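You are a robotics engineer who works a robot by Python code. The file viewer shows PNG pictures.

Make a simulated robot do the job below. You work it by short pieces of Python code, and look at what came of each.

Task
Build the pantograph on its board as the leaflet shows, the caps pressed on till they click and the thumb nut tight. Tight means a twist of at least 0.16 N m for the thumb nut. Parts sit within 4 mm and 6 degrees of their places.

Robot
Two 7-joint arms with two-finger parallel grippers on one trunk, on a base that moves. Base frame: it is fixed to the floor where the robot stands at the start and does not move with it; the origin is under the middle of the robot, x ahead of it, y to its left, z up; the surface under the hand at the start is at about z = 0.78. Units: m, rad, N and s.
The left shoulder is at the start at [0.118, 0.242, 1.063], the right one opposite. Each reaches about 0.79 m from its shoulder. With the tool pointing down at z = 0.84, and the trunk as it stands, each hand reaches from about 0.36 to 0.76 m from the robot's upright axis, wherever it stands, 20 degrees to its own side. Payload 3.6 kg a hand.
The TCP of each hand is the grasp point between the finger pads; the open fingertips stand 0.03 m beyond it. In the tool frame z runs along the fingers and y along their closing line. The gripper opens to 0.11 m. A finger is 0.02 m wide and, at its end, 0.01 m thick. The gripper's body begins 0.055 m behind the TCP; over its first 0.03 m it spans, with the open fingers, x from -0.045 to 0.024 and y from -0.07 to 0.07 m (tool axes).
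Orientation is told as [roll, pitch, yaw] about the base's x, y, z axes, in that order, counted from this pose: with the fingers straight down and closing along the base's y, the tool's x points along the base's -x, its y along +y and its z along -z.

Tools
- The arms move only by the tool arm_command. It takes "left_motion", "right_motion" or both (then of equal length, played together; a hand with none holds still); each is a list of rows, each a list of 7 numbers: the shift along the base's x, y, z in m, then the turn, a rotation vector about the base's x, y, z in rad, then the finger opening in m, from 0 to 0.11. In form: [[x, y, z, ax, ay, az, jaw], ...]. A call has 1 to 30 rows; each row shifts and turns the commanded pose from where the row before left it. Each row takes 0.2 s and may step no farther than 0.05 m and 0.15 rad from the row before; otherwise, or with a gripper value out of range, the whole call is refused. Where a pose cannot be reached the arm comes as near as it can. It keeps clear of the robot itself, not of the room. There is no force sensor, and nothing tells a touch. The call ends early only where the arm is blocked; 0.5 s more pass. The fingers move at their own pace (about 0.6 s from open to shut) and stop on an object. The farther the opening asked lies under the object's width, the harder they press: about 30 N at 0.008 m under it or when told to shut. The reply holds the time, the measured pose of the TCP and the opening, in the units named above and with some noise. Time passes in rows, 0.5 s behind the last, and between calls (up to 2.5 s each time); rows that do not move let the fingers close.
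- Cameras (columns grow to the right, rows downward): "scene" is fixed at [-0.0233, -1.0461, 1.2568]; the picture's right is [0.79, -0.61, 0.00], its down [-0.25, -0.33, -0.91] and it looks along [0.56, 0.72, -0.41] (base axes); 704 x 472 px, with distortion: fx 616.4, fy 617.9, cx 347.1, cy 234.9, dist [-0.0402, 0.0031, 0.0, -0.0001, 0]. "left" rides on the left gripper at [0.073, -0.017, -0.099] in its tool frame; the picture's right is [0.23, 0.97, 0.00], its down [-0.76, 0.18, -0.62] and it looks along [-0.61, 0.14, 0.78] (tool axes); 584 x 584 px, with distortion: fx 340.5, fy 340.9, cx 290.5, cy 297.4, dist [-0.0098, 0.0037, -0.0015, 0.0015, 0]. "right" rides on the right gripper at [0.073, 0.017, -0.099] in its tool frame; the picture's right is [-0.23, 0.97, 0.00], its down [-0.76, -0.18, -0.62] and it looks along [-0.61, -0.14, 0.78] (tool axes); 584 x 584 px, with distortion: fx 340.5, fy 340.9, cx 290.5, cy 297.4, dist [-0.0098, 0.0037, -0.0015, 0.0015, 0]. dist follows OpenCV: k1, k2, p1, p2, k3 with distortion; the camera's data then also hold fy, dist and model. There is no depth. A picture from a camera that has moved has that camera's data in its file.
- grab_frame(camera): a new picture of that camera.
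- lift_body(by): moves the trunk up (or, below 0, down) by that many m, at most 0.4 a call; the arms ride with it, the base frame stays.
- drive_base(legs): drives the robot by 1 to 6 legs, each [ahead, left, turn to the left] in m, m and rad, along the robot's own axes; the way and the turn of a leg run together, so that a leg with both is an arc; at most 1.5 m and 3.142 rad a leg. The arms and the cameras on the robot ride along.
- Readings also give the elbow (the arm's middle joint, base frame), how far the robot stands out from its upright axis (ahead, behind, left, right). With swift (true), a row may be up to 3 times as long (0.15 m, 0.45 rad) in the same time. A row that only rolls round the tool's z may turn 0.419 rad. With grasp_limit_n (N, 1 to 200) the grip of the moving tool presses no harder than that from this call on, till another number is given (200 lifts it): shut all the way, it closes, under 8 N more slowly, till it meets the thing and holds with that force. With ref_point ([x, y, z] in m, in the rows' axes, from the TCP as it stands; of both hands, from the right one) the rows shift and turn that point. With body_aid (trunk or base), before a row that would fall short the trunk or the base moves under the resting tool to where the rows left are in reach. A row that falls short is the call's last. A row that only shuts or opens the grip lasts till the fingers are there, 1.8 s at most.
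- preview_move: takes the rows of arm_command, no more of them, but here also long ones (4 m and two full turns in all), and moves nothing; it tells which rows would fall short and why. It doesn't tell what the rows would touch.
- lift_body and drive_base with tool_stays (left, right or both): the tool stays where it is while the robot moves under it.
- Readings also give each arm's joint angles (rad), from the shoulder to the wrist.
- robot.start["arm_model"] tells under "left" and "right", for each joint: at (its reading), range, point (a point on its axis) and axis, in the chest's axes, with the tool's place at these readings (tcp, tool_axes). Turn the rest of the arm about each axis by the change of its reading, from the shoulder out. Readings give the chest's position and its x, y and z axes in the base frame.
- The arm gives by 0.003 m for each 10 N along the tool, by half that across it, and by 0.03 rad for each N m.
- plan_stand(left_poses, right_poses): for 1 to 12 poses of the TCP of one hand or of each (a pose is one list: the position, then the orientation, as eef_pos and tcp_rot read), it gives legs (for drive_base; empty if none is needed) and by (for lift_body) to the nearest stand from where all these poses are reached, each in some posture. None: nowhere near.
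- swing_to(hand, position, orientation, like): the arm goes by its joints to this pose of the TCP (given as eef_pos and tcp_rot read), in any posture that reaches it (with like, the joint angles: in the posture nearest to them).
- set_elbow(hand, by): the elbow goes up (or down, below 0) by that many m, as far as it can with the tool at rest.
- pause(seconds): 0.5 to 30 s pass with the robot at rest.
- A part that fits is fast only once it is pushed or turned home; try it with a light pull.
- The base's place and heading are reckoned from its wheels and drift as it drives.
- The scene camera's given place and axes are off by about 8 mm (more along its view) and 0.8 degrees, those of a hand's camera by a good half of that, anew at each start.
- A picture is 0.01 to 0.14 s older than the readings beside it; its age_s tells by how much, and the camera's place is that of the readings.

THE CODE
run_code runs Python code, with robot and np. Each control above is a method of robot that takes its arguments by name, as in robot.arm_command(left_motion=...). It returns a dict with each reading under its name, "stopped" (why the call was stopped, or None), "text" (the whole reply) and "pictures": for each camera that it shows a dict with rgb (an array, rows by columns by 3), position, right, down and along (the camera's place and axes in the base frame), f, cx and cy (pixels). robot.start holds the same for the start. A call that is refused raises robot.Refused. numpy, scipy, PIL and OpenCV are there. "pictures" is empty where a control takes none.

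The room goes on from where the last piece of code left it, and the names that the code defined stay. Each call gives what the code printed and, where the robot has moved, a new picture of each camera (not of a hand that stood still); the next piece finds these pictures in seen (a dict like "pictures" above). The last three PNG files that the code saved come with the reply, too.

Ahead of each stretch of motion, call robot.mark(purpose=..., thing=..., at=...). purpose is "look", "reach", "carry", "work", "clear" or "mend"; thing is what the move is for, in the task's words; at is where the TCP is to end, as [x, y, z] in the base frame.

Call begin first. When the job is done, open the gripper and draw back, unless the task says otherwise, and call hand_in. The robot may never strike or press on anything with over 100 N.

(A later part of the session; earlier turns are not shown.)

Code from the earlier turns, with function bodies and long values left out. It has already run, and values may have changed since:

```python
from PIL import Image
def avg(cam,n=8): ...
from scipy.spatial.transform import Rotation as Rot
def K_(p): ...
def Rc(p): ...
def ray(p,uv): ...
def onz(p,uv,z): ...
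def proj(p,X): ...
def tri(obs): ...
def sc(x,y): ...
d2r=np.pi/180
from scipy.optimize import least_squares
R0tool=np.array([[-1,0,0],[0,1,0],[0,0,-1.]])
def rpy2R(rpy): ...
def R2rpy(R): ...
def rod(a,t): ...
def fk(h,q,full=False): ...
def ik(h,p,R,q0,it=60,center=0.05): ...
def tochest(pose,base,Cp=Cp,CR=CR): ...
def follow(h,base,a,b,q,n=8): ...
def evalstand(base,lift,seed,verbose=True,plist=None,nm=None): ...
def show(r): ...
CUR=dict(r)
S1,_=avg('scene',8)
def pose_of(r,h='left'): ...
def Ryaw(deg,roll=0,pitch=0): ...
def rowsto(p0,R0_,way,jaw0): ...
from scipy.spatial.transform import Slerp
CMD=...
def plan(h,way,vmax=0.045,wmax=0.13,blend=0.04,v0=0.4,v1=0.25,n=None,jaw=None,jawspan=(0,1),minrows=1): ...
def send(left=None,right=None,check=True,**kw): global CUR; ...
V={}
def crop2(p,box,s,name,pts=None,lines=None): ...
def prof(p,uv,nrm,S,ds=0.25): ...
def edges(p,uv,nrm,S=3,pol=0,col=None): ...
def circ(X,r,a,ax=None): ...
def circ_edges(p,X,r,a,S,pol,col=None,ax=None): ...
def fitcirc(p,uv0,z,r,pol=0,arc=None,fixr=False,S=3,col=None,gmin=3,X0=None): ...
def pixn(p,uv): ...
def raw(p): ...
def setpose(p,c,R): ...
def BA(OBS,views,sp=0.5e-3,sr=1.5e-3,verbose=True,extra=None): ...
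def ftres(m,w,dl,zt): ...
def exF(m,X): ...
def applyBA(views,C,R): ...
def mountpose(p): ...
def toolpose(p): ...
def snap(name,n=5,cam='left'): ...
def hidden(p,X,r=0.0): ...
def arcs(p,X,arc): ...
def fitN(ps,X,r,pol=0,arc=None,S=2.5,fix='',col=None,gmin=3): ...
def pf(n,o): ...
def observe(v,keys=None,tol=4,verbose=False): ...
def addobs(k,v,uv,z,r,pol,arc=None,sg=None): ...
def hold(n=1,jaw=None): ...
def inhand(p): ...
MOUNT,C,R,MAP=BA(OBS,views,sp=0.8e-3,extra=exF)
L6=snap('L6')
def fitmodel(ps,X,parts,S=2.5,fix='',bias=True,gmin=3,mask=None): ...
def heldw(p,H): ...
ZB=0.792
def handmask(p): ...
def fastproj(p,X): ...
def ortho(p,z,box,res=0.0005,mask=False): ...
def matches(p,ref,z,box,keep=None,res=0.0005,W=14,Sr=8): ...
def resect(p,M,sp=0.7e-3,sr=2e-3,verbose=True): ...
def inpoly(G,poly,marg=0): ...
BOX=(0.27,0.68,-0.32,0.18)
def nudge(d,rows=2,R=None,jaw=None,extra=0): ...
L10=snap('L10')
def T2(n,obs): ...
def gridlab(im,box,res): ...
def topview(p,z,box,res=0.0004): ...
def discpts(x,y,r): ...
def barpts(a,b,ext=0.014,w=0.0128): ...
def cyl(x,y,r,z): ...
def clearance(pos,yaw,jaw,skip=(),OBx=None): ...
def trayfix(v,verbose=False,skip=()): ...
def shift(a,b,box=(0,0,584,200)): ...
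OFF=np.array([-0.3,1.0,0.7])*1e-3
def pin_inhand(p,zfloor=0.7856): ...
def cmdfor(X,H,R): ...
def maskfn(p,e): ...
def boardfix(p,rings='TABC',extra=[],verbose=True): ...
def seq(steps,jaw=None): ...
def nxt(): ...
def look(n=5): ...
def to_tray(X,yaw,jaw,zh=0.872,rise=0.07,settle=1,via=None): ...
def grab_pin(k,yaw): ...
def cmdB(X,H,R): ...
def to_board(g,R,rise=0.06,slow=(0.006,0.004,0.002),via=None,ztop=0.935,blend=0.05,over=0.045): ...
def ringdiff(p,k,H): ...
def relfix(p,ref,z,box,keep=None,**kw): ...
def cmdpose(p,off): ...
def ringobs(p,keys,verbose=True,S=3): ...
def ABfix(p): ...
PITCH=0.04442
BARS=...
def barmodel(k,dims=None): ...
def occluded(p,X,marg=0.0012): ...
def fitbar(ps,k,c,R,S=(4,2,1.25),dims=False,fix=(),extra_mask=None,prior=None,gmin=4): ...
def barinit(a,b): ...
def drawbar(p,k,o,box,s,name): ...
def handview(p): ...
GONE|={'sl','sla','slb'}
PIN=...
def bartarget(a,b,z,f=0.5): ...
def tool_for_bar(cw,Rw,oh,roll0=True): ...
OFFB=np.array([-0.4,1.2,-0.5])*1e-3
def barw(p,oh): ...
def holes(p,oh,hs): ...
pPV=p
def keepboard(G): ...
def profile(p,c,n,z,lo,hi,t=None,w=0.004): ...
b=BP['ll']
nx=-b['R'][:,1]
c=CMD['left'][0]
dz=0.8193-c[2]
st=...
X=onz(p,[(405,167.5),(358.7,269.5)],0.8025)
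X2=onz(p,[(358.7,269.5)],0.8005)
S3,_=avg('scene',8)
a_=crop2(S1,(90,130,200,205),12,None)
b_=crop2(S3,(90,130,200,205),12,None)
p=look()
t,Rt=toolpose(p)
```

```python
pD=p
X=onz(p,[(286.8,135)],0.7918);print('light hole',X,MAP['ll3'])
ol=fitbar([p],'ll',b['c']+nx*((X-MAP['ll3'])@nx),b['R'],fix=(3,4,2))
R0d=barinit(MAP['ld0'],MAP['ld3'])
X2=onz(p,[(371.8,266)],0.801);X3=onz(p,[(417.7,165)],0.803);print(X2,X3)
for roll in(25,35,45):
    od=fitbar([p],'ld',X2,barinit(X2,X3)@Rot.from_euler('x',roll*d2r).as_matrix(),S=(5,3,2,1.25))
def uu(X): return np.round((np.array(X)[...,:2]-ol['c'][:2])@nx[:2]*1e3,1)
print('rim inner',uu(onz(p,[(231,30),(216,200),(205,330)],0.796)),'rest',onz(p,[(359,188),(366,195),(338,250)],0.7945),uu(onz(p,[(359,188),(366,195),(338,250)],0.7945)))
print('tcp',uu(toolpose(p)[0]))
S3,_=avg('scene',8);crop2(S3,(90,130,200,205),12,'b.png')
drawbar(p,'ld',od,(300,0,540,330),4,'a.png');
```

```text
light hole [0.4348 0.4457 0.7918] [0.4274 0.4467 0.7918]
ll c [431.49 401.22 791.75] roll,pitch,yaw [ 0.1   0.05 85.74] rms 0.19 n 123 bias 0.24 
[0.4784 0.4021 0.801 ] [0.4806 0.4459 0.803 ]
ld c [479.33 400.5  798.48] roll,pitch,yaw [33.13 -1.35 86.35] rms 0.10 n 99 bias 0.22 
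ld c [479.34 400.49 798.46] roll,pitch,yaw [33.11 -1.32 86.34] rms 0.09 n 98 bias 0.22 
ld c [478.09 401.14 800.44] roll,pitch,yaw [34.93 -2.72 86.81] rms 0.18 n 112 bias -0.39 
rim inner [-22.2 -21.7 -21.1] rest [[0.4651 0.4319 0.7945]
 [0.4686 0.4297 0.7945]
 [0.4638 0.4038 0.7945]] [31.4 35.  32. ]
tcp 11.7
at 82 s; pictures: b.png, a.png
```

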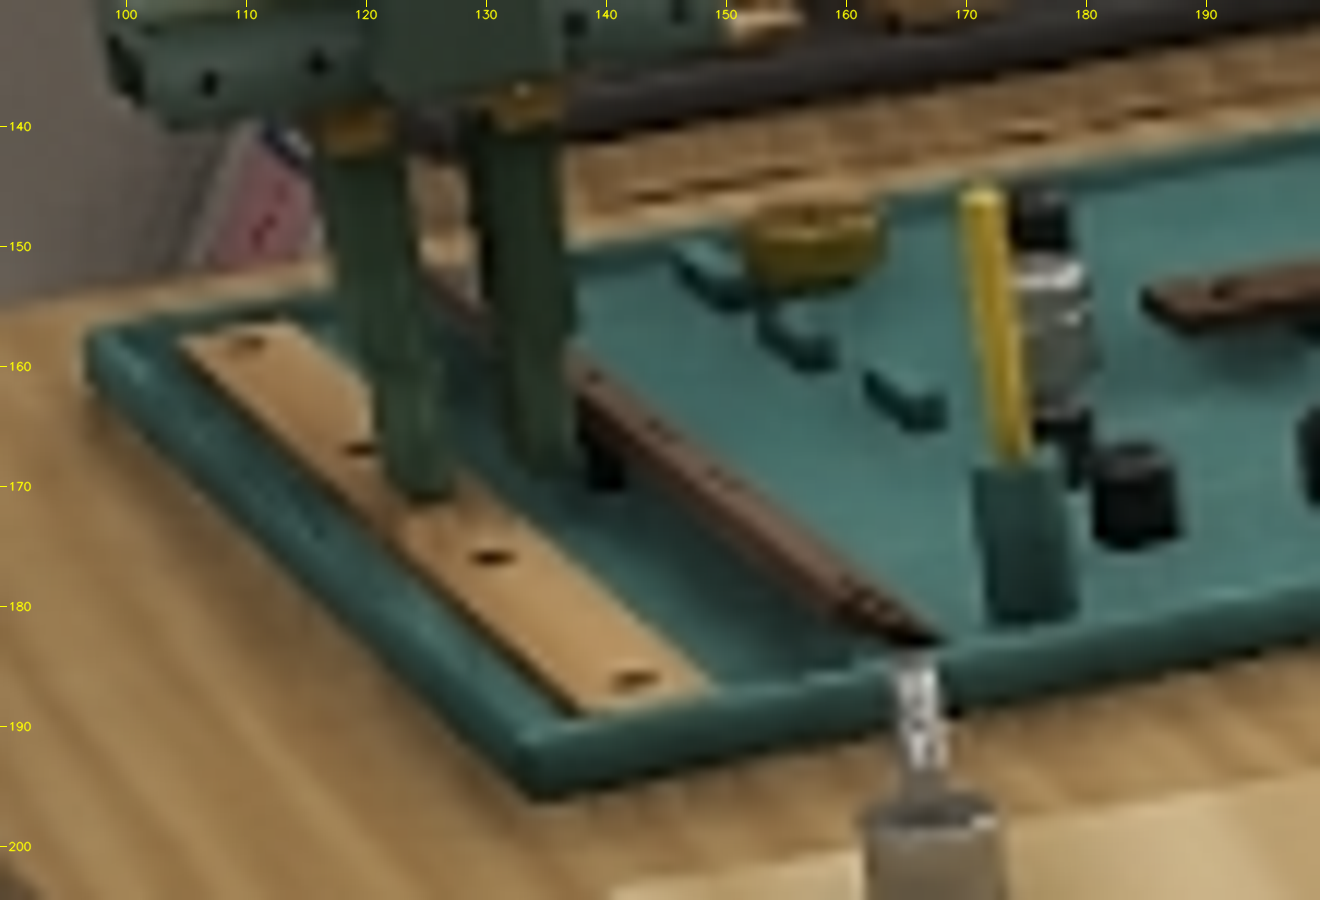

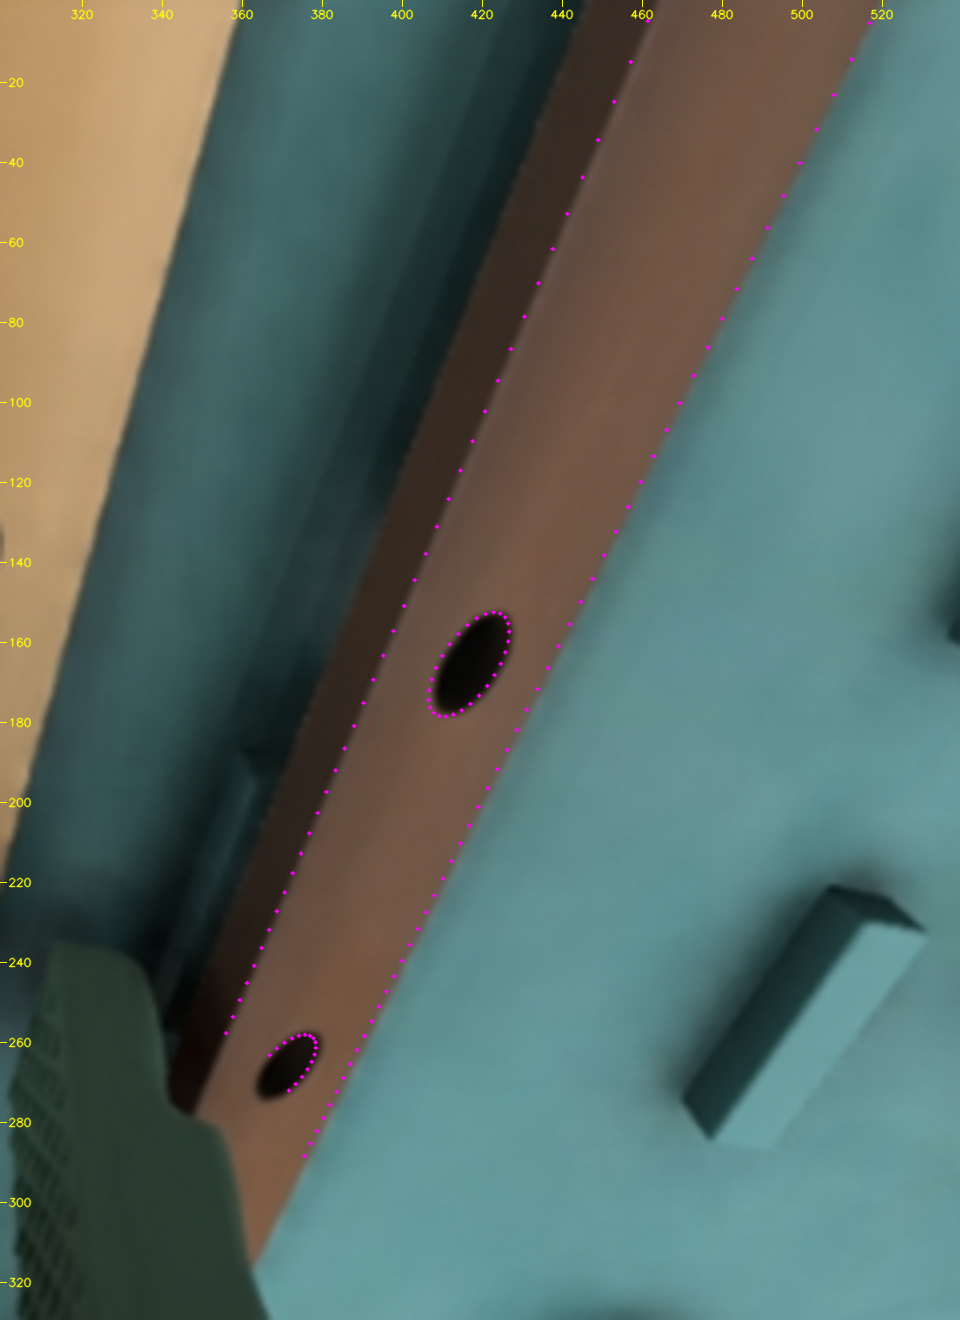

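```python
robot.mark(purpose='mend',thing='long light bar',at=[0.446,0.386,0.821])
al=b['R'][:,0].copy();al[2]=0
c=CMD['left'][0];dz=0.8199-c[2]
st=[list(-nx*0.003-al*0.007),list(-nx*0.0012-al*0.007),[0,0,dz*0.7],[0,0,dz*0.3]]+[list(nx*s) for s in(0.002,0.0025,0.002)]+[[0,0,0],[0,0,0.001],[0,0,0.0012],[0,0,0.0015],[0,0,0]]
send(seq(st));p=look()
cmdpose(p,OFF)
X=onz(p,[(286.8,105)],0.7918)
crop2(p,(130,20,490,400),3.5,'a.png');
```

```text
t=84.8 stopped None pos [0.4463 0.3859 0.8263] rpy [  0.   -0.1 -94.2] gap 0.0139 err mm [0.1 0.2 2.7] mrad [-1.  0. -5.] q [ 0.83  1.88 -1.37  2.33  1.53 -1.06 -0.23] chest z 1.1475
TEXT: ["left joints allow a turn about the tool's z of: [2.793, -3.142]"]
L41 tool by cam - cmd: mm [0.4 0.8 1.7] mrad [-2.4 -1.7 -5.2]
at 85 s; pictures: scene, left, a.png
```

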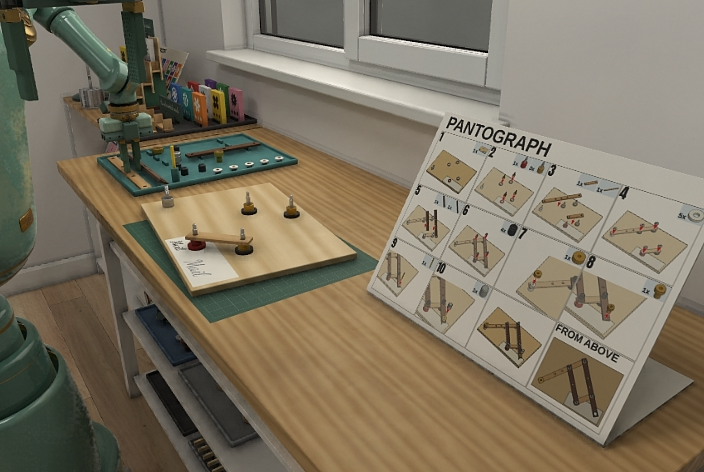

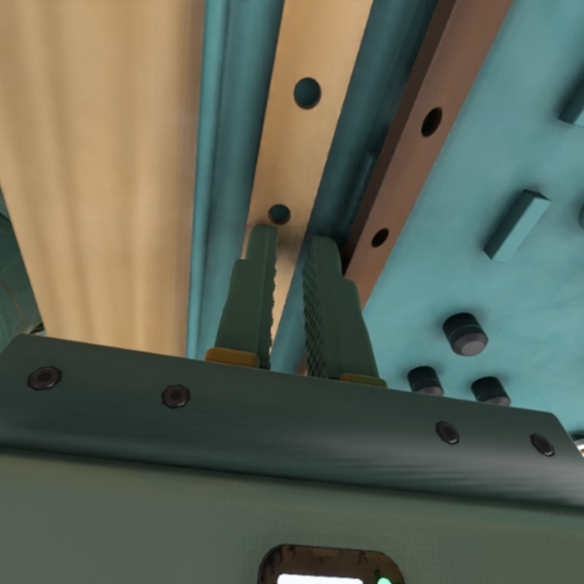

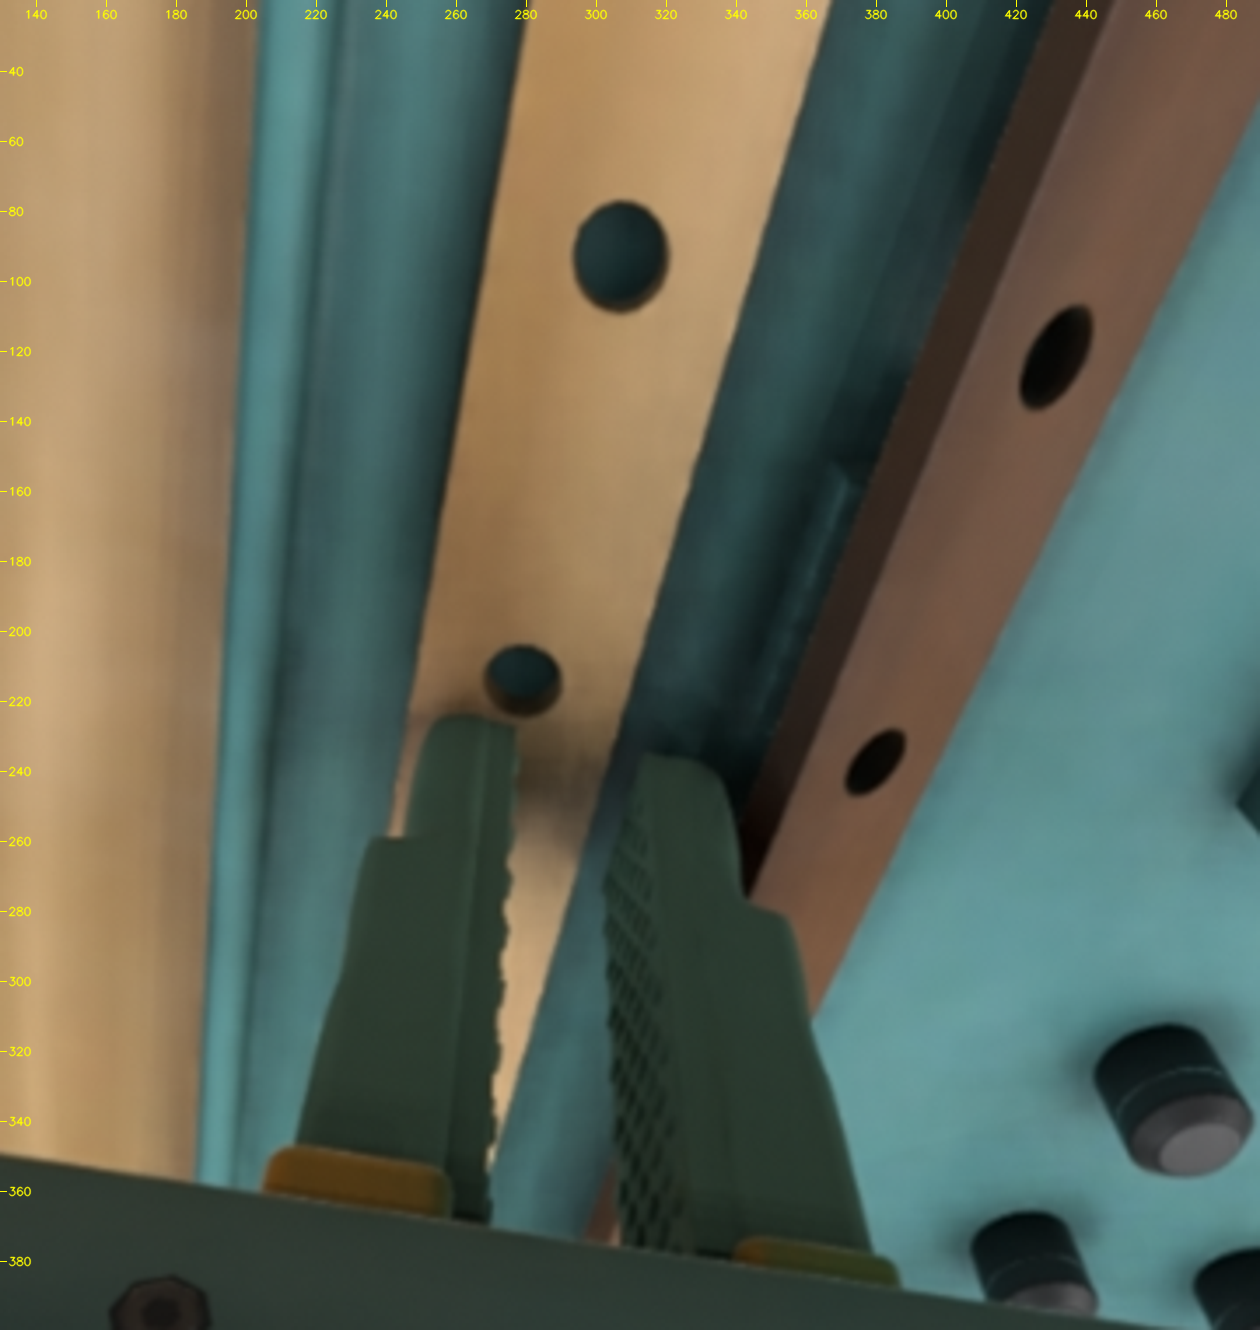

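```python
X=onz(p,[(279,214)],0.7918)
ol=fitbar([p],'ll',X,ol['R'],fix=(3,4,2))
od=fitbar([p],'ld',onz(p,[(379.7,237.3)],0.7985),od['R'],S=(5,3,2,1.25))
t,Rt=toolpose(p)
print('rim inner',uu(onz(p,[(226,30),(210,200),(201,330)],0.796)),'rest',onz(p,[(367,152),(342,222)],0.7945),uu(onz(p,[(367,152),(342,222)],0.7945)))
print('tcp',t,uu(t),'dark edge',uu(od['c']+od['R']@[0,0.0125,-0.006]),uu(od['c']+od['R']@[0,0.0125,0]))
```

```text
ll c [439.07 401.32 791.8 ] roll,pitch,yaw [ 0.1   0.05 85.85] rms 0.22 n 158 bias 0.24 
ld c [481.33 400.54 798.08] roll,pitch,yaw [32.28 -0.37 86.11] rms 0.17 n 118 bias 0.21 
rim inner [-27.4 -27.7 -26.7] rest [[0.467  0.4314 0.7945]
 [0.465  0.4032 0.7945]] [25.8 25.8]
tcp [0.446  0.3867 0.8245] 7.9 dark edge 28.4 31.6
at 85 s; pictures: none, as the robot has not moved
```

```python
robot.mark(purpose='reach',thing='long light bar',at=[0.438,0.387,0.817])
c,R,j=CMD['left'];c1=c-nx*0.0076+[0,0,0.0005]
R=Ryaw(-94.0)
w=[(c-nx*0.004+[0,0,0.0005],R,0.022),(c1,R,0.0295),(c1,R,0.0295),(c1-[0,0,0.003],R,0.0295),(np.r_[c1[:2],0.8175],R,0.0295),(np.r_[c1[:2],0.816],R,0.0295),(np.r_[c1[:2],0.816],R,0.0295)]
send(w);p=look();h=handview(p)
oh=fitbar([h],'ll',[-0.0145,0,-0.025],np.eye(3),fix=(3,))
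crop2(p,(130,20,490,400),3.5,'a.png');
```

```text
t=86.3 stopped None pos [0.4383 0.3871 0.818 ] rpy [  0.   -0.1 -94.2] gap 0.0299 err mm [-0.3  0.9  2. ] mrad [-1.  0. -3.] q [ 0.82  1.88 -1.4   2.34  1.47 -1.02 -0.21] chest z 1.1475
TEXT: ["left joints allow a turn about the tool's z of: [2.793, -3.142]"]
L42 tool by cam - cmd: mm [-0.6  2.7  2.2] mrad [-1.6  0.7 -3.1]
ll c [-13.59  -0.64 -25.35] roll,pitch,yaw [0.   0.57 0.13] rms 0.12 n 207 bias 0.13
at 86 s; pictures: scene, left, a.png
```

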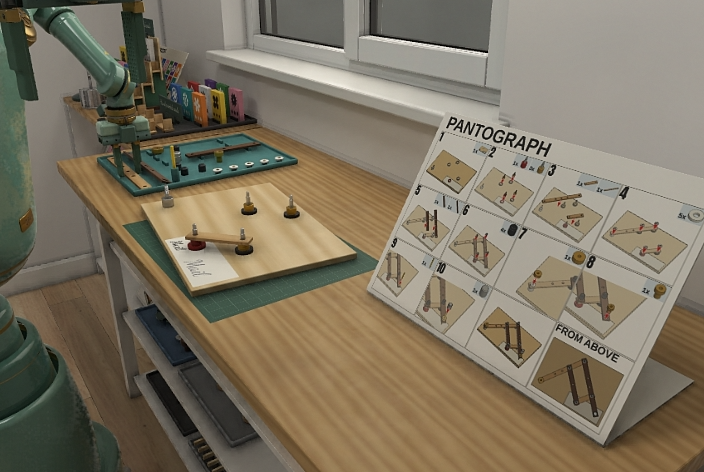

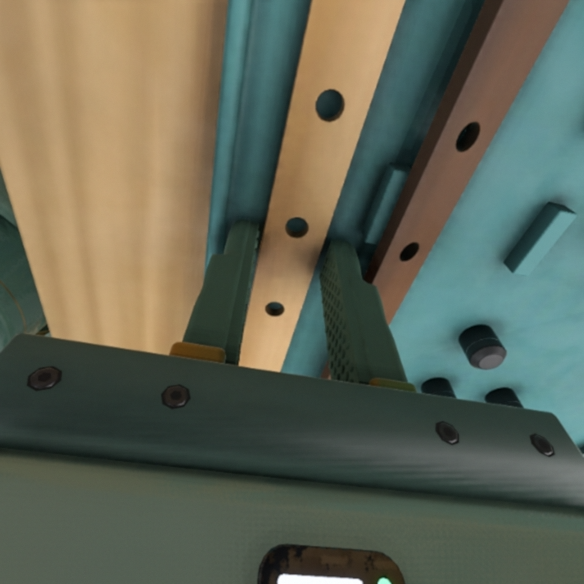

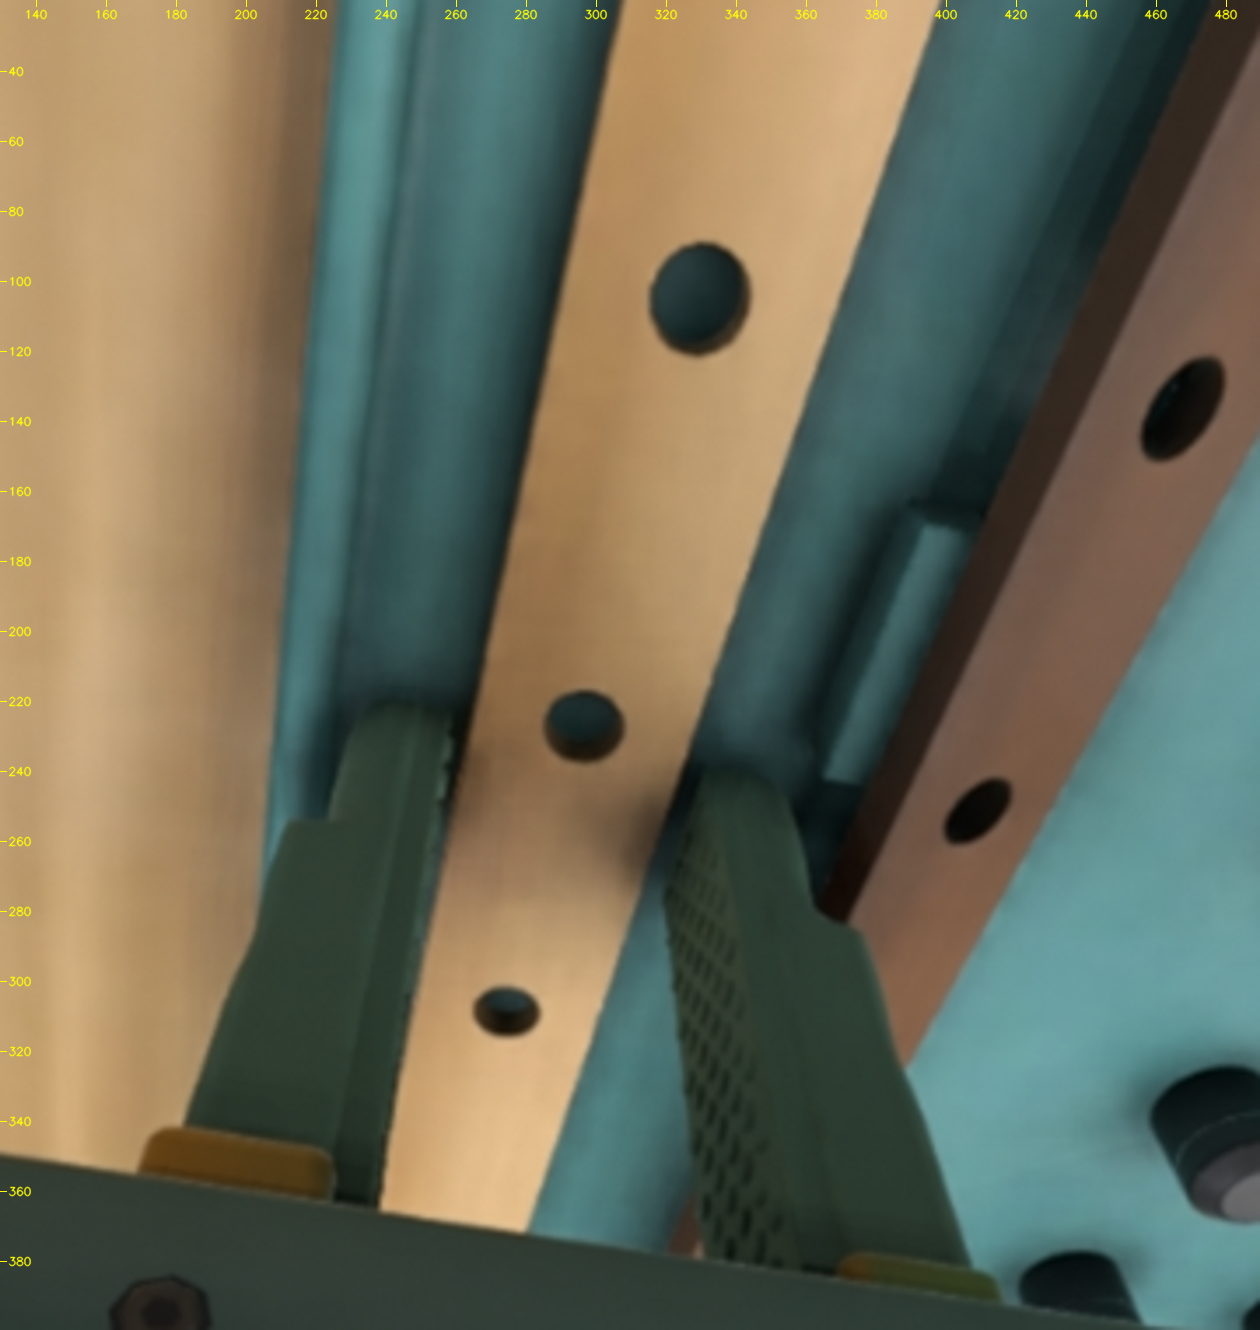

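```python
c,R,j=CMD['left'];c1=c-nx*0.0005-[0,0,0.0006]
send([(c1,R,j),(c1,R,0.016)]);p=look();h=handview(p)
oh=fitbar([h],'ll',[-0.0136,0,-0.0248],np.eye(3),fix=(3,))
assert 0.022<CUR['left_finger_gap']<0.026
def linefit(keys,ss):
    P_=np.array([PIN[k] for k in keys]);ss=np.array(ss)*PITCH;m=P_.mean(0);u=((ss-ss.mean())[:,None]*(P_-m)).sum(0);u/=np.linalg.norm(u)
    c_=m-u*ss.mean();print('fit res mm',np.round((P_-(c_+ss[:,None]*u))*1e3,2).tolist());return c_,u
c2,u2=linefit('PAB',[-3,1,3])
def barpose(c2,u2,z): a=np.r_[c2,z];return a,barinit(a,a+np.r_[u2,0])
cw,Rw=barpose(c2,u2,0.852);g,R=tool_for_bar(cw,Rw,oh);print(g,R2rpy(R)/d2r)
c,R0_,j=CMD['left'];sl=Slerp([0,1],Rot.from_matrix([R0_,R]));g=g-OFFB
w=plan('left',[(c+[0,0,0.075],R0_),([0.48,0.27,0.928],sl(0.35).as_matrix()),(g+[-0.003,0.015,0.045],R),(g+[0,0,0.012],R)],blend=0.04,v1=0.15,v0=0.2,vmax=0.04)
for s in(0.006,0.004,0.002,0): w.append((w[-1][0]-[0,0,s],R,j))
def sweep(w,oh,k,obs):
    P_=barmodel(k)[0]-[0,0,0.006];best=(1,None)
    for i in range(len(w)-1):
        for f in(0,.33,.66):
            pos=w[i][0]*(1-f)+w[i+1][0]*f;RH=w[i if f<.5 else i+1][1]@R0tool.T;X=pos+(oh['c']+P_@oh['R'].T)@RH.T
            for n,(x,y,r_,z) in obs.items():
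                d=np.hypot(np.maximum(0,np.hypot(X[:,0]-x,X[:,1]-y)-r_),np.maximum(0,X[:,2]-z)).min()
                if d<best[0]:best=(d,n,i)
    return best
print(len(w),sweep(w,oh,'ll',{'pencil':(.506,.2705,.005,.872)}))
print(robot.preview_move(left_motion=rowsto(c,R0_,w,j))['text']);wLL=w;gLL=g
```

```text
t=87.2 stopped None pos [0.4391 0.3868 0.8174] rpy [  0.   -0.1 -94.2] gap 0.0237 err mm [1.  0.6 2. ] mrad [-1.  0. -3.] q [ 0.82  1.87 -1.4   2.34  1.47 -1.03 -0.21] chest z 1.1475
TEXT: ["left joints allow a turn about the tool's z of: [2.793, -3.142]"]
L43 tool by cam - cmd: mm [0.7 0.9 2. ] mrad [-0.9  0.8 -3.1]
ll c [-14.5    0.03 -24.23] roll,pitch,yaw [0.   0.54 0.12] rms 0.14 n 184 bias 0.10 
fit res mm [[0.16, -0.24], [-0.1, 0.25], [-0.07, -0.0]]
[0.5118 0.0045 0.8764] [  0.0012  -0.5351 -50.8256]
18 (np.float64(0.02113148493241663), 'pencil', 3)
every row is in reach
at 87 s; pictures: scene, left
```

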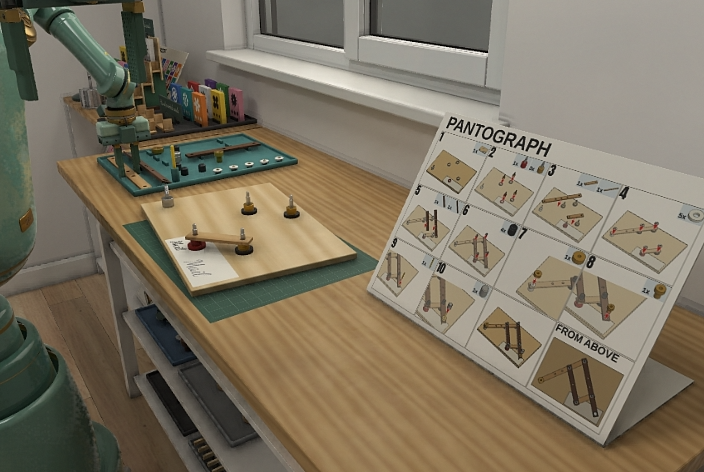

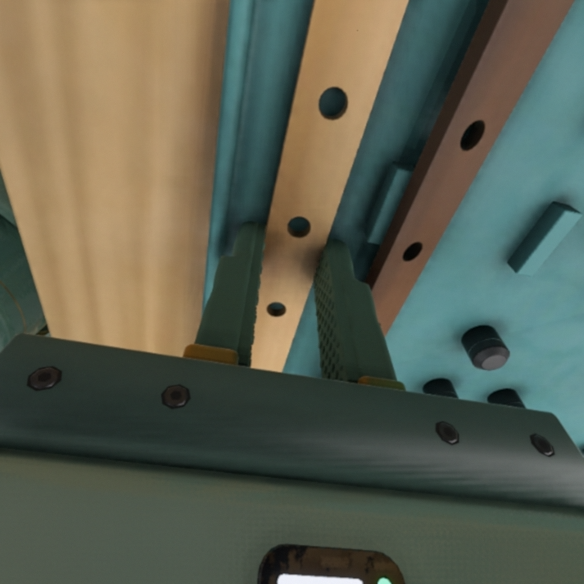

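```python
pG=p
oh=fitbar([h],'ll',oh['c'],Rot.from_euler('xyz',[0,0.001,0.002]).as_matrix(),fix=(3,4))
cw,Rw=barpose(c2,u2,0.852);g,R=tool_for_bar(cw,Rw,oh);print(g,R2rpy(R)/d2r)
robot.mark(purpose='carry',thing='long light bar',at=list(g-[0,0,0.0365]))
c,R0_,j=CMD['left'];sl=Slerp([0,1],Rot.from_matrix([R0_,R]));g=g-OFFB
w=plan('left',[(c+[0,0,0.08],R0_),([0.48,0.27,0.93],sl(0.35).as_matrix()),(g+[-0.003,0.015,0.045],R),(g+[0,0,0.012],R)],blend=0.04,v1=0.15,v0=0.2,vmax=0.04)
for s in(0.006,0.004,0.002,0): w.append((w[-1][0]-[0,0,s],R,j))
send(w);p=look();GONE|={'ll','ll0','ll1','ll2','ll3'}
h=handview(p);oh2=fitbar([h],'ll',oh['c'],oh['R'],S=(2,1.5,1.25),fix=(3,))
crop2(p,(0,0,584,420),2.5,'a.png')
S3,_=avg('scene',8);crop2(S3,(140,150,320,260),8,'b.png');
```

```text
ll c [-14.44   0.06 -24.53] roll,pitch,yaw [-0.    0.06  0.04] rms 0.19 n 184 bias 0.17 
[0.5118 0.0044 0.8765] [  0.      -0.0573 -50.7379]
t=91.9 stopped None pos [0.5118 0.004  0.879 ] rpy [ -0.1   0.  -50.9] gap 0.0237 err mm [-0.4  0.8  2. ] mrad [ 0.  1. -3.] q [ 1.21  0.54 -1.08  1.75  1.97 -2.29  1.51] chest z 1.148
TEXT: ["left joints allow a turn about the tool's z of: [4.712, -1.571]"]
L44 tool by cam - cmd: mm [-1.   0.2  1.3] mrad [ 0.3  1.  -5.3]
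ll c [-14.25   0.3  -25.32] roll,pitch,yaw [-0.   -0.08  0.03] rms 0.20 n 106 bias -0.22
at 92 s; pictures: scene, left, a.png, b.png
```

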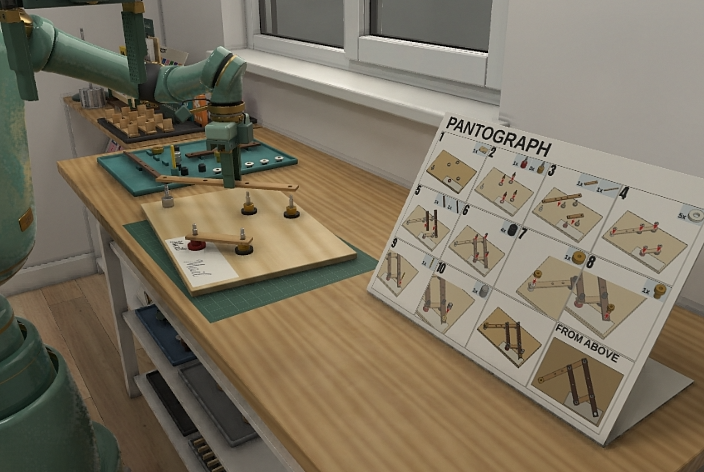

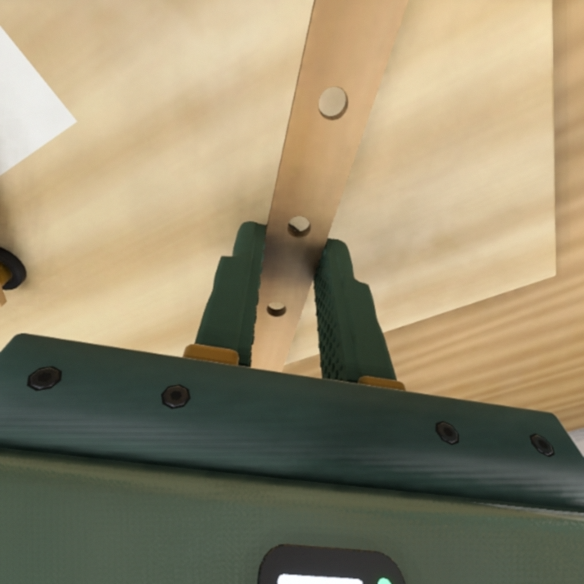

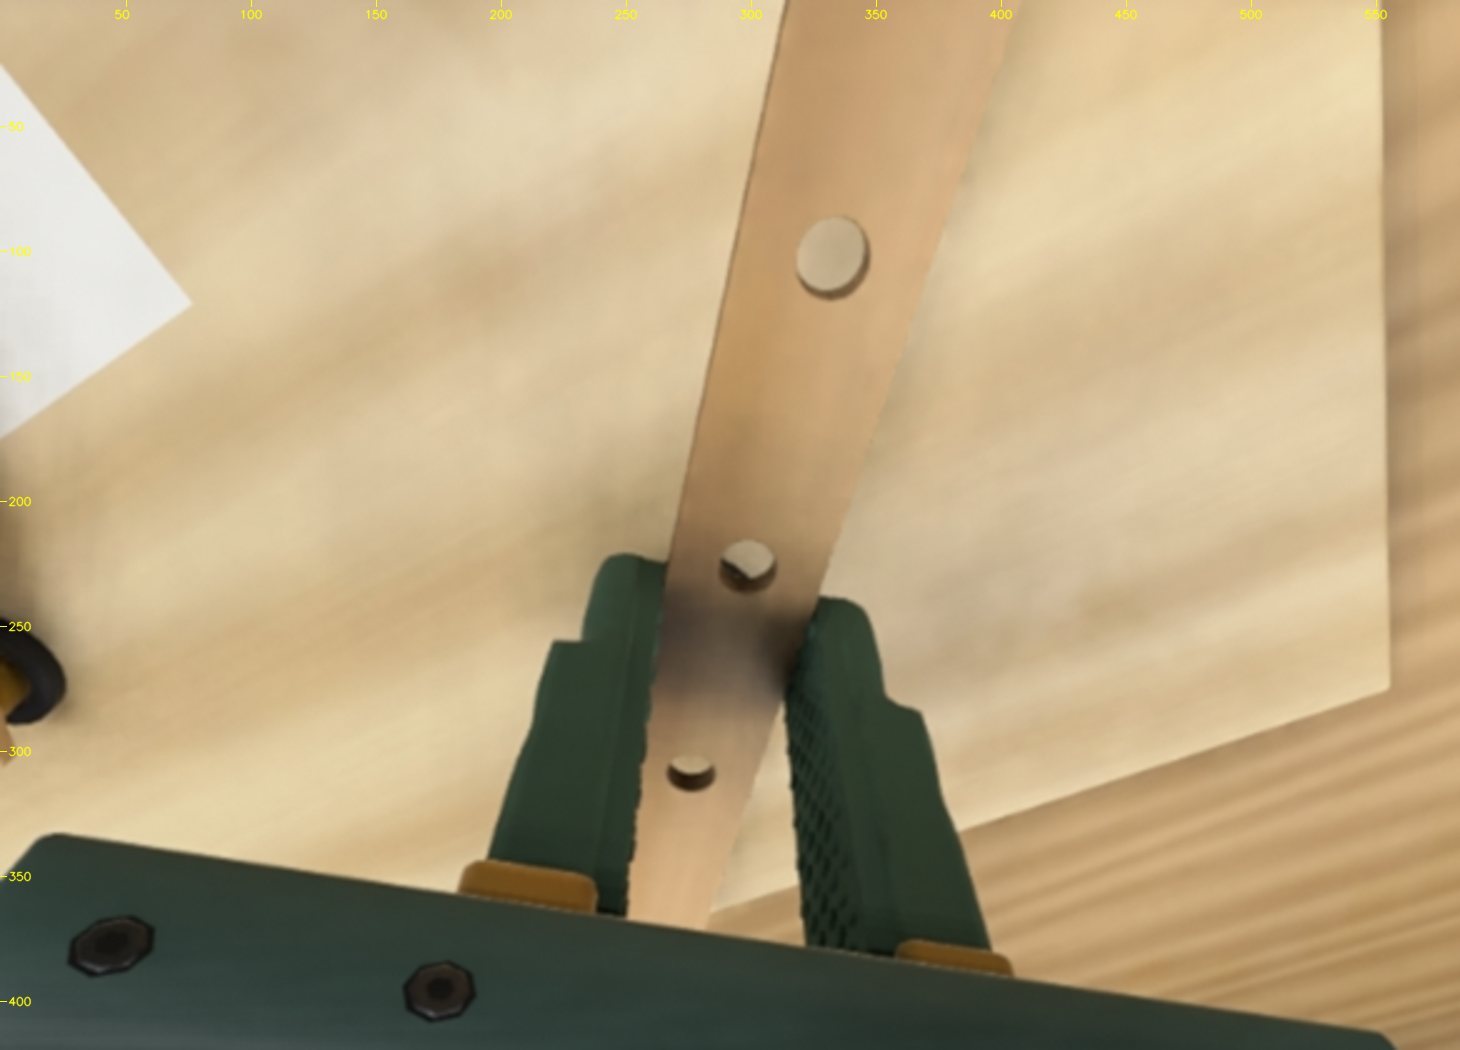

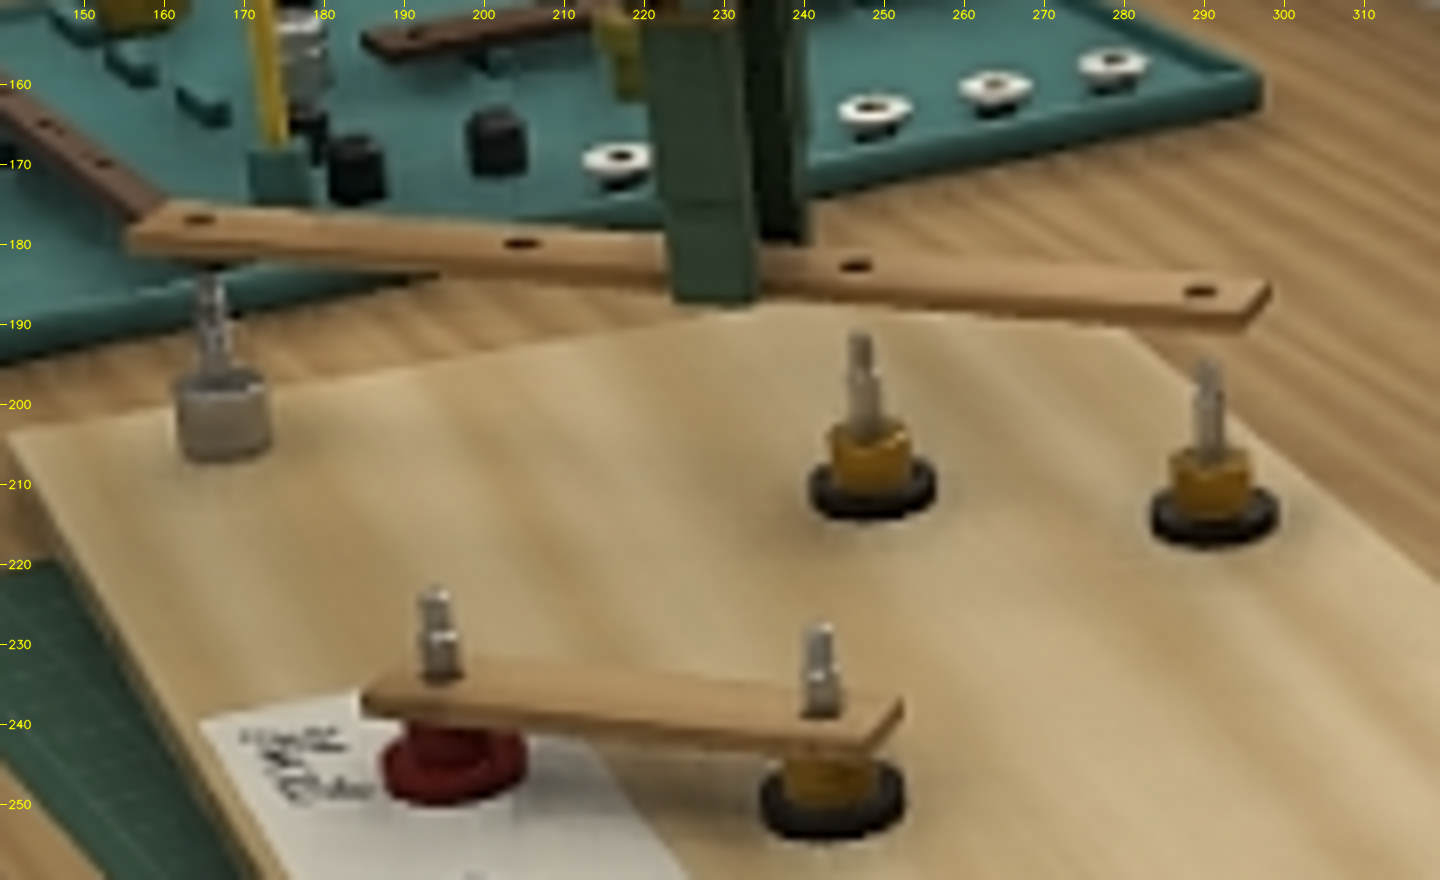

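```python
def line_edges(p,a,b,z,pol,S=3,n=60,nrm=None,keep=None,col=None):
    a=np.array(a);b=np.array(b);u=(b-a)/np.linalg.norm(b-a);s=np.linspace(0,1,n)[:,None]
    X=np.c_[a+(b-a)*s,np.full(n,z)];N=np.r_[nrm,0]
    uv=np.stack(fastproj(p,X),1);t2=np.stack(fastproj(p,X+np.r_[u,0]*1e-4),1)-uv
    nn=np.c_[t2[:,1],-t2[:,0]];nn/=np.linalg.norm(nn,axis=1,keepdims=True)+1e-12;nn*=np.sign(np.sum(nn*(np.stack(fastproj(p,X+N*1e-4),1)-uv),1))[:,None]
    vis=(uv.min(1)>5)&(uv.max(1)<578)
    if vis.sum()<3: return None
    vis[vis]&=~maskfn(p,uv[vis])
    if keep is not None: vis&=keep(p,X,uv)
    if vis.sum()<3: return None
    e,g,ok=edges(p,uv[vis],nn[vis],S,pol,col);ok&=g>3
    return e[ok] if ok.sum()>=3 else None
def fitline(ps,a,b,z,out,pol=-1,col=None,keep=None):
    a=np.array(a,float)[:2];b=np.array(b,float)[:2]
    for S in(4,2,1.5):
        u=(b-a)/np.linalg.norm(b-a);n=np.array([u[1],-u[0]]);n*=np.sign(n@out);Q=[]
        for p in ps:
            e=line_edges(p,a,b,z,pol,S,80,n,keep,col)
            if e is not None: Q.append(onz(p,e,z)[:,:2])
        Q=np.concatenate(Q);s=(Q-a)@u;d=(Q-a)@n
        o=least_squares(lambda x:(d-x[0]*1e-3-x[1]*1e-3*s)*1e3,[0,0],loss='cauchy',f_scale=0.2);L=np.linalg.norm(b-a)
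        a,b=a+n*o.x[0]*1e-3,b+n*(o.x[0]+o.x[1]*L)*1e-3
    print('line',np.round(a*1e3,2),np.round(b*1e3,2),'dir %.2f'%(np.arctan2(*(b-a)[::-1])/d2r),'rms mm %.2f'%(np.median(np.abs(o.fun))*1.48),len(Q))
    return dict(a=a,b=b,z=z,n=n,pol=pol,col=col)
pc=onz(L6,[(382.5,56),(405.5,202.5),(127.5,294),(47.5,202.5)],ZB)[:,:2];print(pc)
LINES={}
cn=np.array([[0.379,0.1675],[0.6594,0.1119],[0.5805,-0.292],[0.299,-0.238]])
LINES['left']=fitline([pPV],cn[0]*0.97+cn[1]*0.03,cn[0]*0.02+cn[1]*0.98,ZB,[0,1])
LINES['far']=fitline([pPV],cn[1]*0.99+cn[2]*0.01,cn[1]*0.03+cn[2]*0.97,ZB,[1,0],col=[0,0.3,0.9])
fitline([L6,V['L33']],LINES['far']['a'],LINES['far']['b'],ZB,[1,0],col=[0,0.3,0.9])
for nm,(i,j,out) in dict(pleft=(0,1,[0,1]),pfar=(1,2,[1,0]),pright=(2,3,[0,-1]),pnear=(3,0,[-1,0])).items():
    a_,b_=pc[i]*0.97+pc[j]*0.03,pc[i]*0.03+pc[j]*0.97
    LINES[nm]=fitline([L6,L10],a_,b_,ZB,out,col=[-0.3,0,1.])
    if nm in('pleft','pfar'): fitline([pPV],a_,b_,ZB,out,col=[-0.3,0,1.])
```

```text
[[ 0.3427 -0.0393]
 [ 0.4163 -0.0549]
 [ 0.3772 -0.2491]
 [ 0.3041 -0.2359]]
line [387.27 165.13] [653.85 113.29] dir -11.00 rms mm 0.11 80
line [659.19 107.75] [ 582.92 -279.89] dir -101.13 rms mm 0.09 16
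line [658.79 107.83] [ 581.02 -279.52] dir -101.35 rms mm 0.18 28
line [344.76 -40.54] [414.17 -54.12] dir -11.07 rms mm 0.04 160
line [344.77 -40.48] [414.26 -53.69] dir -10.77 rms mm 0.07 72
line [414.34 -60.57] [ 378.69 -243.36] dir -101.04 rms mm 0.06 40
line [414.75 -60.65] [ 378.54 -243.34] dir -101.21 rms mm 0.11 12
line [ 374.8  -249.91] [ 306.24 -236.66] dir 169.06 rms mm 0.04 120
line [ 304.96 -229.93] [341.06 -45.09] dir 78.95 rms mm 0.02 155
at 92 s; pictures: none, as the robot has not moved
```

```python
def keepfree(p,X,uv):
    return ~p['occ'](X,uv) if 'occ' in p else np.ones(len(X),bool)
def resect2(p,M,lines,sp=0.7e-3,sr=2e-3,verbose=True,off=None):
    if 'prior' not in p:
        cmdpose(p,OFFB if off is None else off);p['prior']=(np.array(p['position']),Rc(p))
    C0,R0_=p['prior'];setpose(p,C0,R0_);x=np.zeros(6)
    X=np.array([m[0] for m in M]).reshape(-1,3);nn=pixn(p,[m[1] for m in M]) if M else np.zeros((0,2));sg=np.array([m[2] for m in M])
    for S in(4,2,1.5):
        LE=[]
        for k in lines:
            L=LINES[k];e=line_edges(p,L['a'],L['b'],L['z'],L['pol'],S,120,L['n'],keepfree,L['col'])
            if e is not None: LE.append((k,L,np.c_[pixn(p,e),np.ones(len(e))]))
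        def f(x,parts=False):
            C=C0+x[:3]*1e-3;R=Rot.from_rotvec(x[3:]*1e-3).as_matrix()@R0_;c=(X-C)@R
            out=[((c[:,:2]/c[:,2:]-nn)*340.7/sg[:,None]).ravel()]
            for k,L,d in LE:
                l=R.T@np.cross(np.r_[L['a'],L['z']]-C,np.r_[L['b'],L['z']]-C);l/=np.linalg.norm(l[:2]);r_=d@l*340.7
                out.append(r_ if parts else r_/(0.12*np.sqrt(max(1,len(d)/3))))
            return out if parts else np.concatenate(out+[x[:3]/(sp*1e3),x[3:]/(sr*1e3)])
        o=least_squares(f,x,loss='soft_l1',f_scale=1.5);x=o.x
        setpose(p,C0+x[:3]*1e-3,Rot.from_rotvec(x[3:]*1e-3).as_matrix()@R0_)
    t,Rt=toolpose(p);pr=f(x,True);sd=np.sqrt(np.diag(np.linalg.inv(o.jac.T@o.jac)))
    if verbose: print('pts',len(M),'med %.2f'%(np.median(np.abs(pr[0])*np.repeat(sg,2)) if M else 0),[(k,len(d),round(float(np.median(r_)),2),round(float(np.std(r_)),2)) for (k,L,d),r_ in zip(LE,pr[1:])],'| tool-cmd',np.round((t-p['cmd'][0])*1e3,2),np.round(Rot.from_matrix(Rt@p['cmd'][1].T).as_rotvec()*1e3,1),'sd',np.round(sd,2))
def baroccl(p,oh,k):
    h=handview(p);L=BARS[k]['n']*PITCH+0.018
    def occ(X,uv):
        t,Rt=toolpose(p);Q=(X-t)@(Rt@R0tool.T);c=h['position'];s=(oh['c'][2]-0.003-c[2])/(Q[:,2]-c[2]);B=(c+(Q-c)*s[:,None]-oh['c'])@oh['R']
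        return (np.abs(B[:,0])<L)&(np.abs(B[:,1])<0.017)
    p['occ']=occ
LINES['far']['b']=LINES['far']['a']+0.395*np.array([np.cos(-101.08*d2r),np.sin(-101.08*d2r)])
def barcheck(p,oh,k,hs,keys,rings='',lines=('left','far','pleft','pfar','pright','pnear'),refs=()):
    baroccl(p,oh,k)
    if 'prior' not in p: cmdpose(p,OFFB);p['prior']=(np.array(p['position']),Rc(p))
    M=ringobs(p,rings,False)
    for ref in refs: M+=matches(p,ref,ZB,BOX,keeppaper)
    resect2(p,M,lines)
    H_=holes(p,oh,hs);P_=np.array([PIN[k_] for k_ in keys]);D=P_-H_[:,:2]
    t=toolpose(p)[0];rel=H_[:,:2]-t[:2];A=np.zeros((2*len(hs),3));A[0::2,0]=1;A[1::2,1]=1;A[0::2,2]=-rel[:,1];A[1::2,2]=rel[:,0]
    x=np.linalg.lstsq(A,D.ravel(),rcond=None)[0]
    print('hole z',np.round(H_[:,2],4),'pin-hole mm',np.round(D*1e3,2).tolist(),'move',np.round(x*1e3,2))
    return x,H_
def keeppaper(G): return keepboard(G)&inpoly(G,pc,-0.004)
x,H_=barcheck(p,oh,'ll',[-3,1,3],'PAB')
for hh,uv in((-1,(333,102.5)),(0,(299,226)),(1,(276.3,309))):
    for q in(pG,p):
        o=fitcirc(handview(q),uv,oh['c'][2],.0046,0,arc=(100,260),fixr=True);print(hh,np.round(o['X']*1e3,2),end=' ')
    print()
```

```text
pts 0 med 0.00 [('left', 64, -0.03, 0.26), ('far', 30, -0.02, 0.06), ('pleft', 64, -0.03, 0.09), ('pfar', 31, 0.0, 0.1)] | tool-cmd [-0.6   1.9   1.14] [ 0.8  2.4 -2. ] sd [0.2  0.34 0.08 1.45 0.73 0.41]
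hole z [0.854  0.8536 0.8534] pin-hole mm [[0.19, -1.15], [0.21, -0.43], [0.38, -0.57]] move [ 0.26 -0.71  2.01]
-1 [-58.79   0.13 -24.53] -1 [-58.77   0.2  -24.53] 
0 [-14.44   0.09 -24.53] 0 [-14.52   0.08 -24.53] 
1 [ 29.69   0.1  -24.53] 1 [ 29.68   0.14 -24.53]
at 92 s; pictures: none, as the robot has not moved
```

```python
def seqr(steps,rz=0,rv=None):
    c,R,j=CMD['left'];R=Rot.from_rotvec([0,0,rz] if rv is None else rv).as_matrix()@R;out=[]
    for s in steps:
        c=c+np.array(s[:3],float);out.append((c,R,j))
    return out
send(seqr([[0.0001,-0.0004,-0.003],[0,0,-0.002],[0,0,-0.0012],[0,0,0]],0.0018));p=look()
x,H_=barcheck(p,oh,'ll',[-3,1,3],'PAB')
S3,_=avg('scene',8);crop2(S3,(140,160,320,230),8,'b.png');
```

```text
t=92.9 stopped None pos [0.5118 0.0026 0.8732] rpy [ -0.1   0.  -50.9] gap 0.0237 err mm [-0.5 -0.2  2.4] mrad [ 0.  1. -5.] q [ 1.2   0.53 -1.08  1.74  1.95 -2.28  1.5 ] chest z 1.148
TEXT: ["left joints allow a turn about the tool's z of: [4.712, -1.571]"]
L45 tool by cam - cmd: mm [0.1 1.  0.7] mrad [-0.2  0.4 -4.7]
pts 0 med 0.00 [('left', 64, 0.01, 0.16), ('far', 30, -0.01, 0.08), ('pleft', 57, -0.02, 0.08), ('pfar', 28, 0.02, 0.1)] | tool-cmd [-0.92  1.57  1.58] [ 0.3  0.2 -2.9] sd [0.19 0.32 0.07 1.39 0.67 0.4 ]
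hole z [0.8479 0.8479 0.8478] pin-hole mm [[0.46, -0.32], [0.35, 0.29], [0.46, 0.11]] move [0.42 0.03 1.11]
at 93 s; pictures: scene, left, b.png
```

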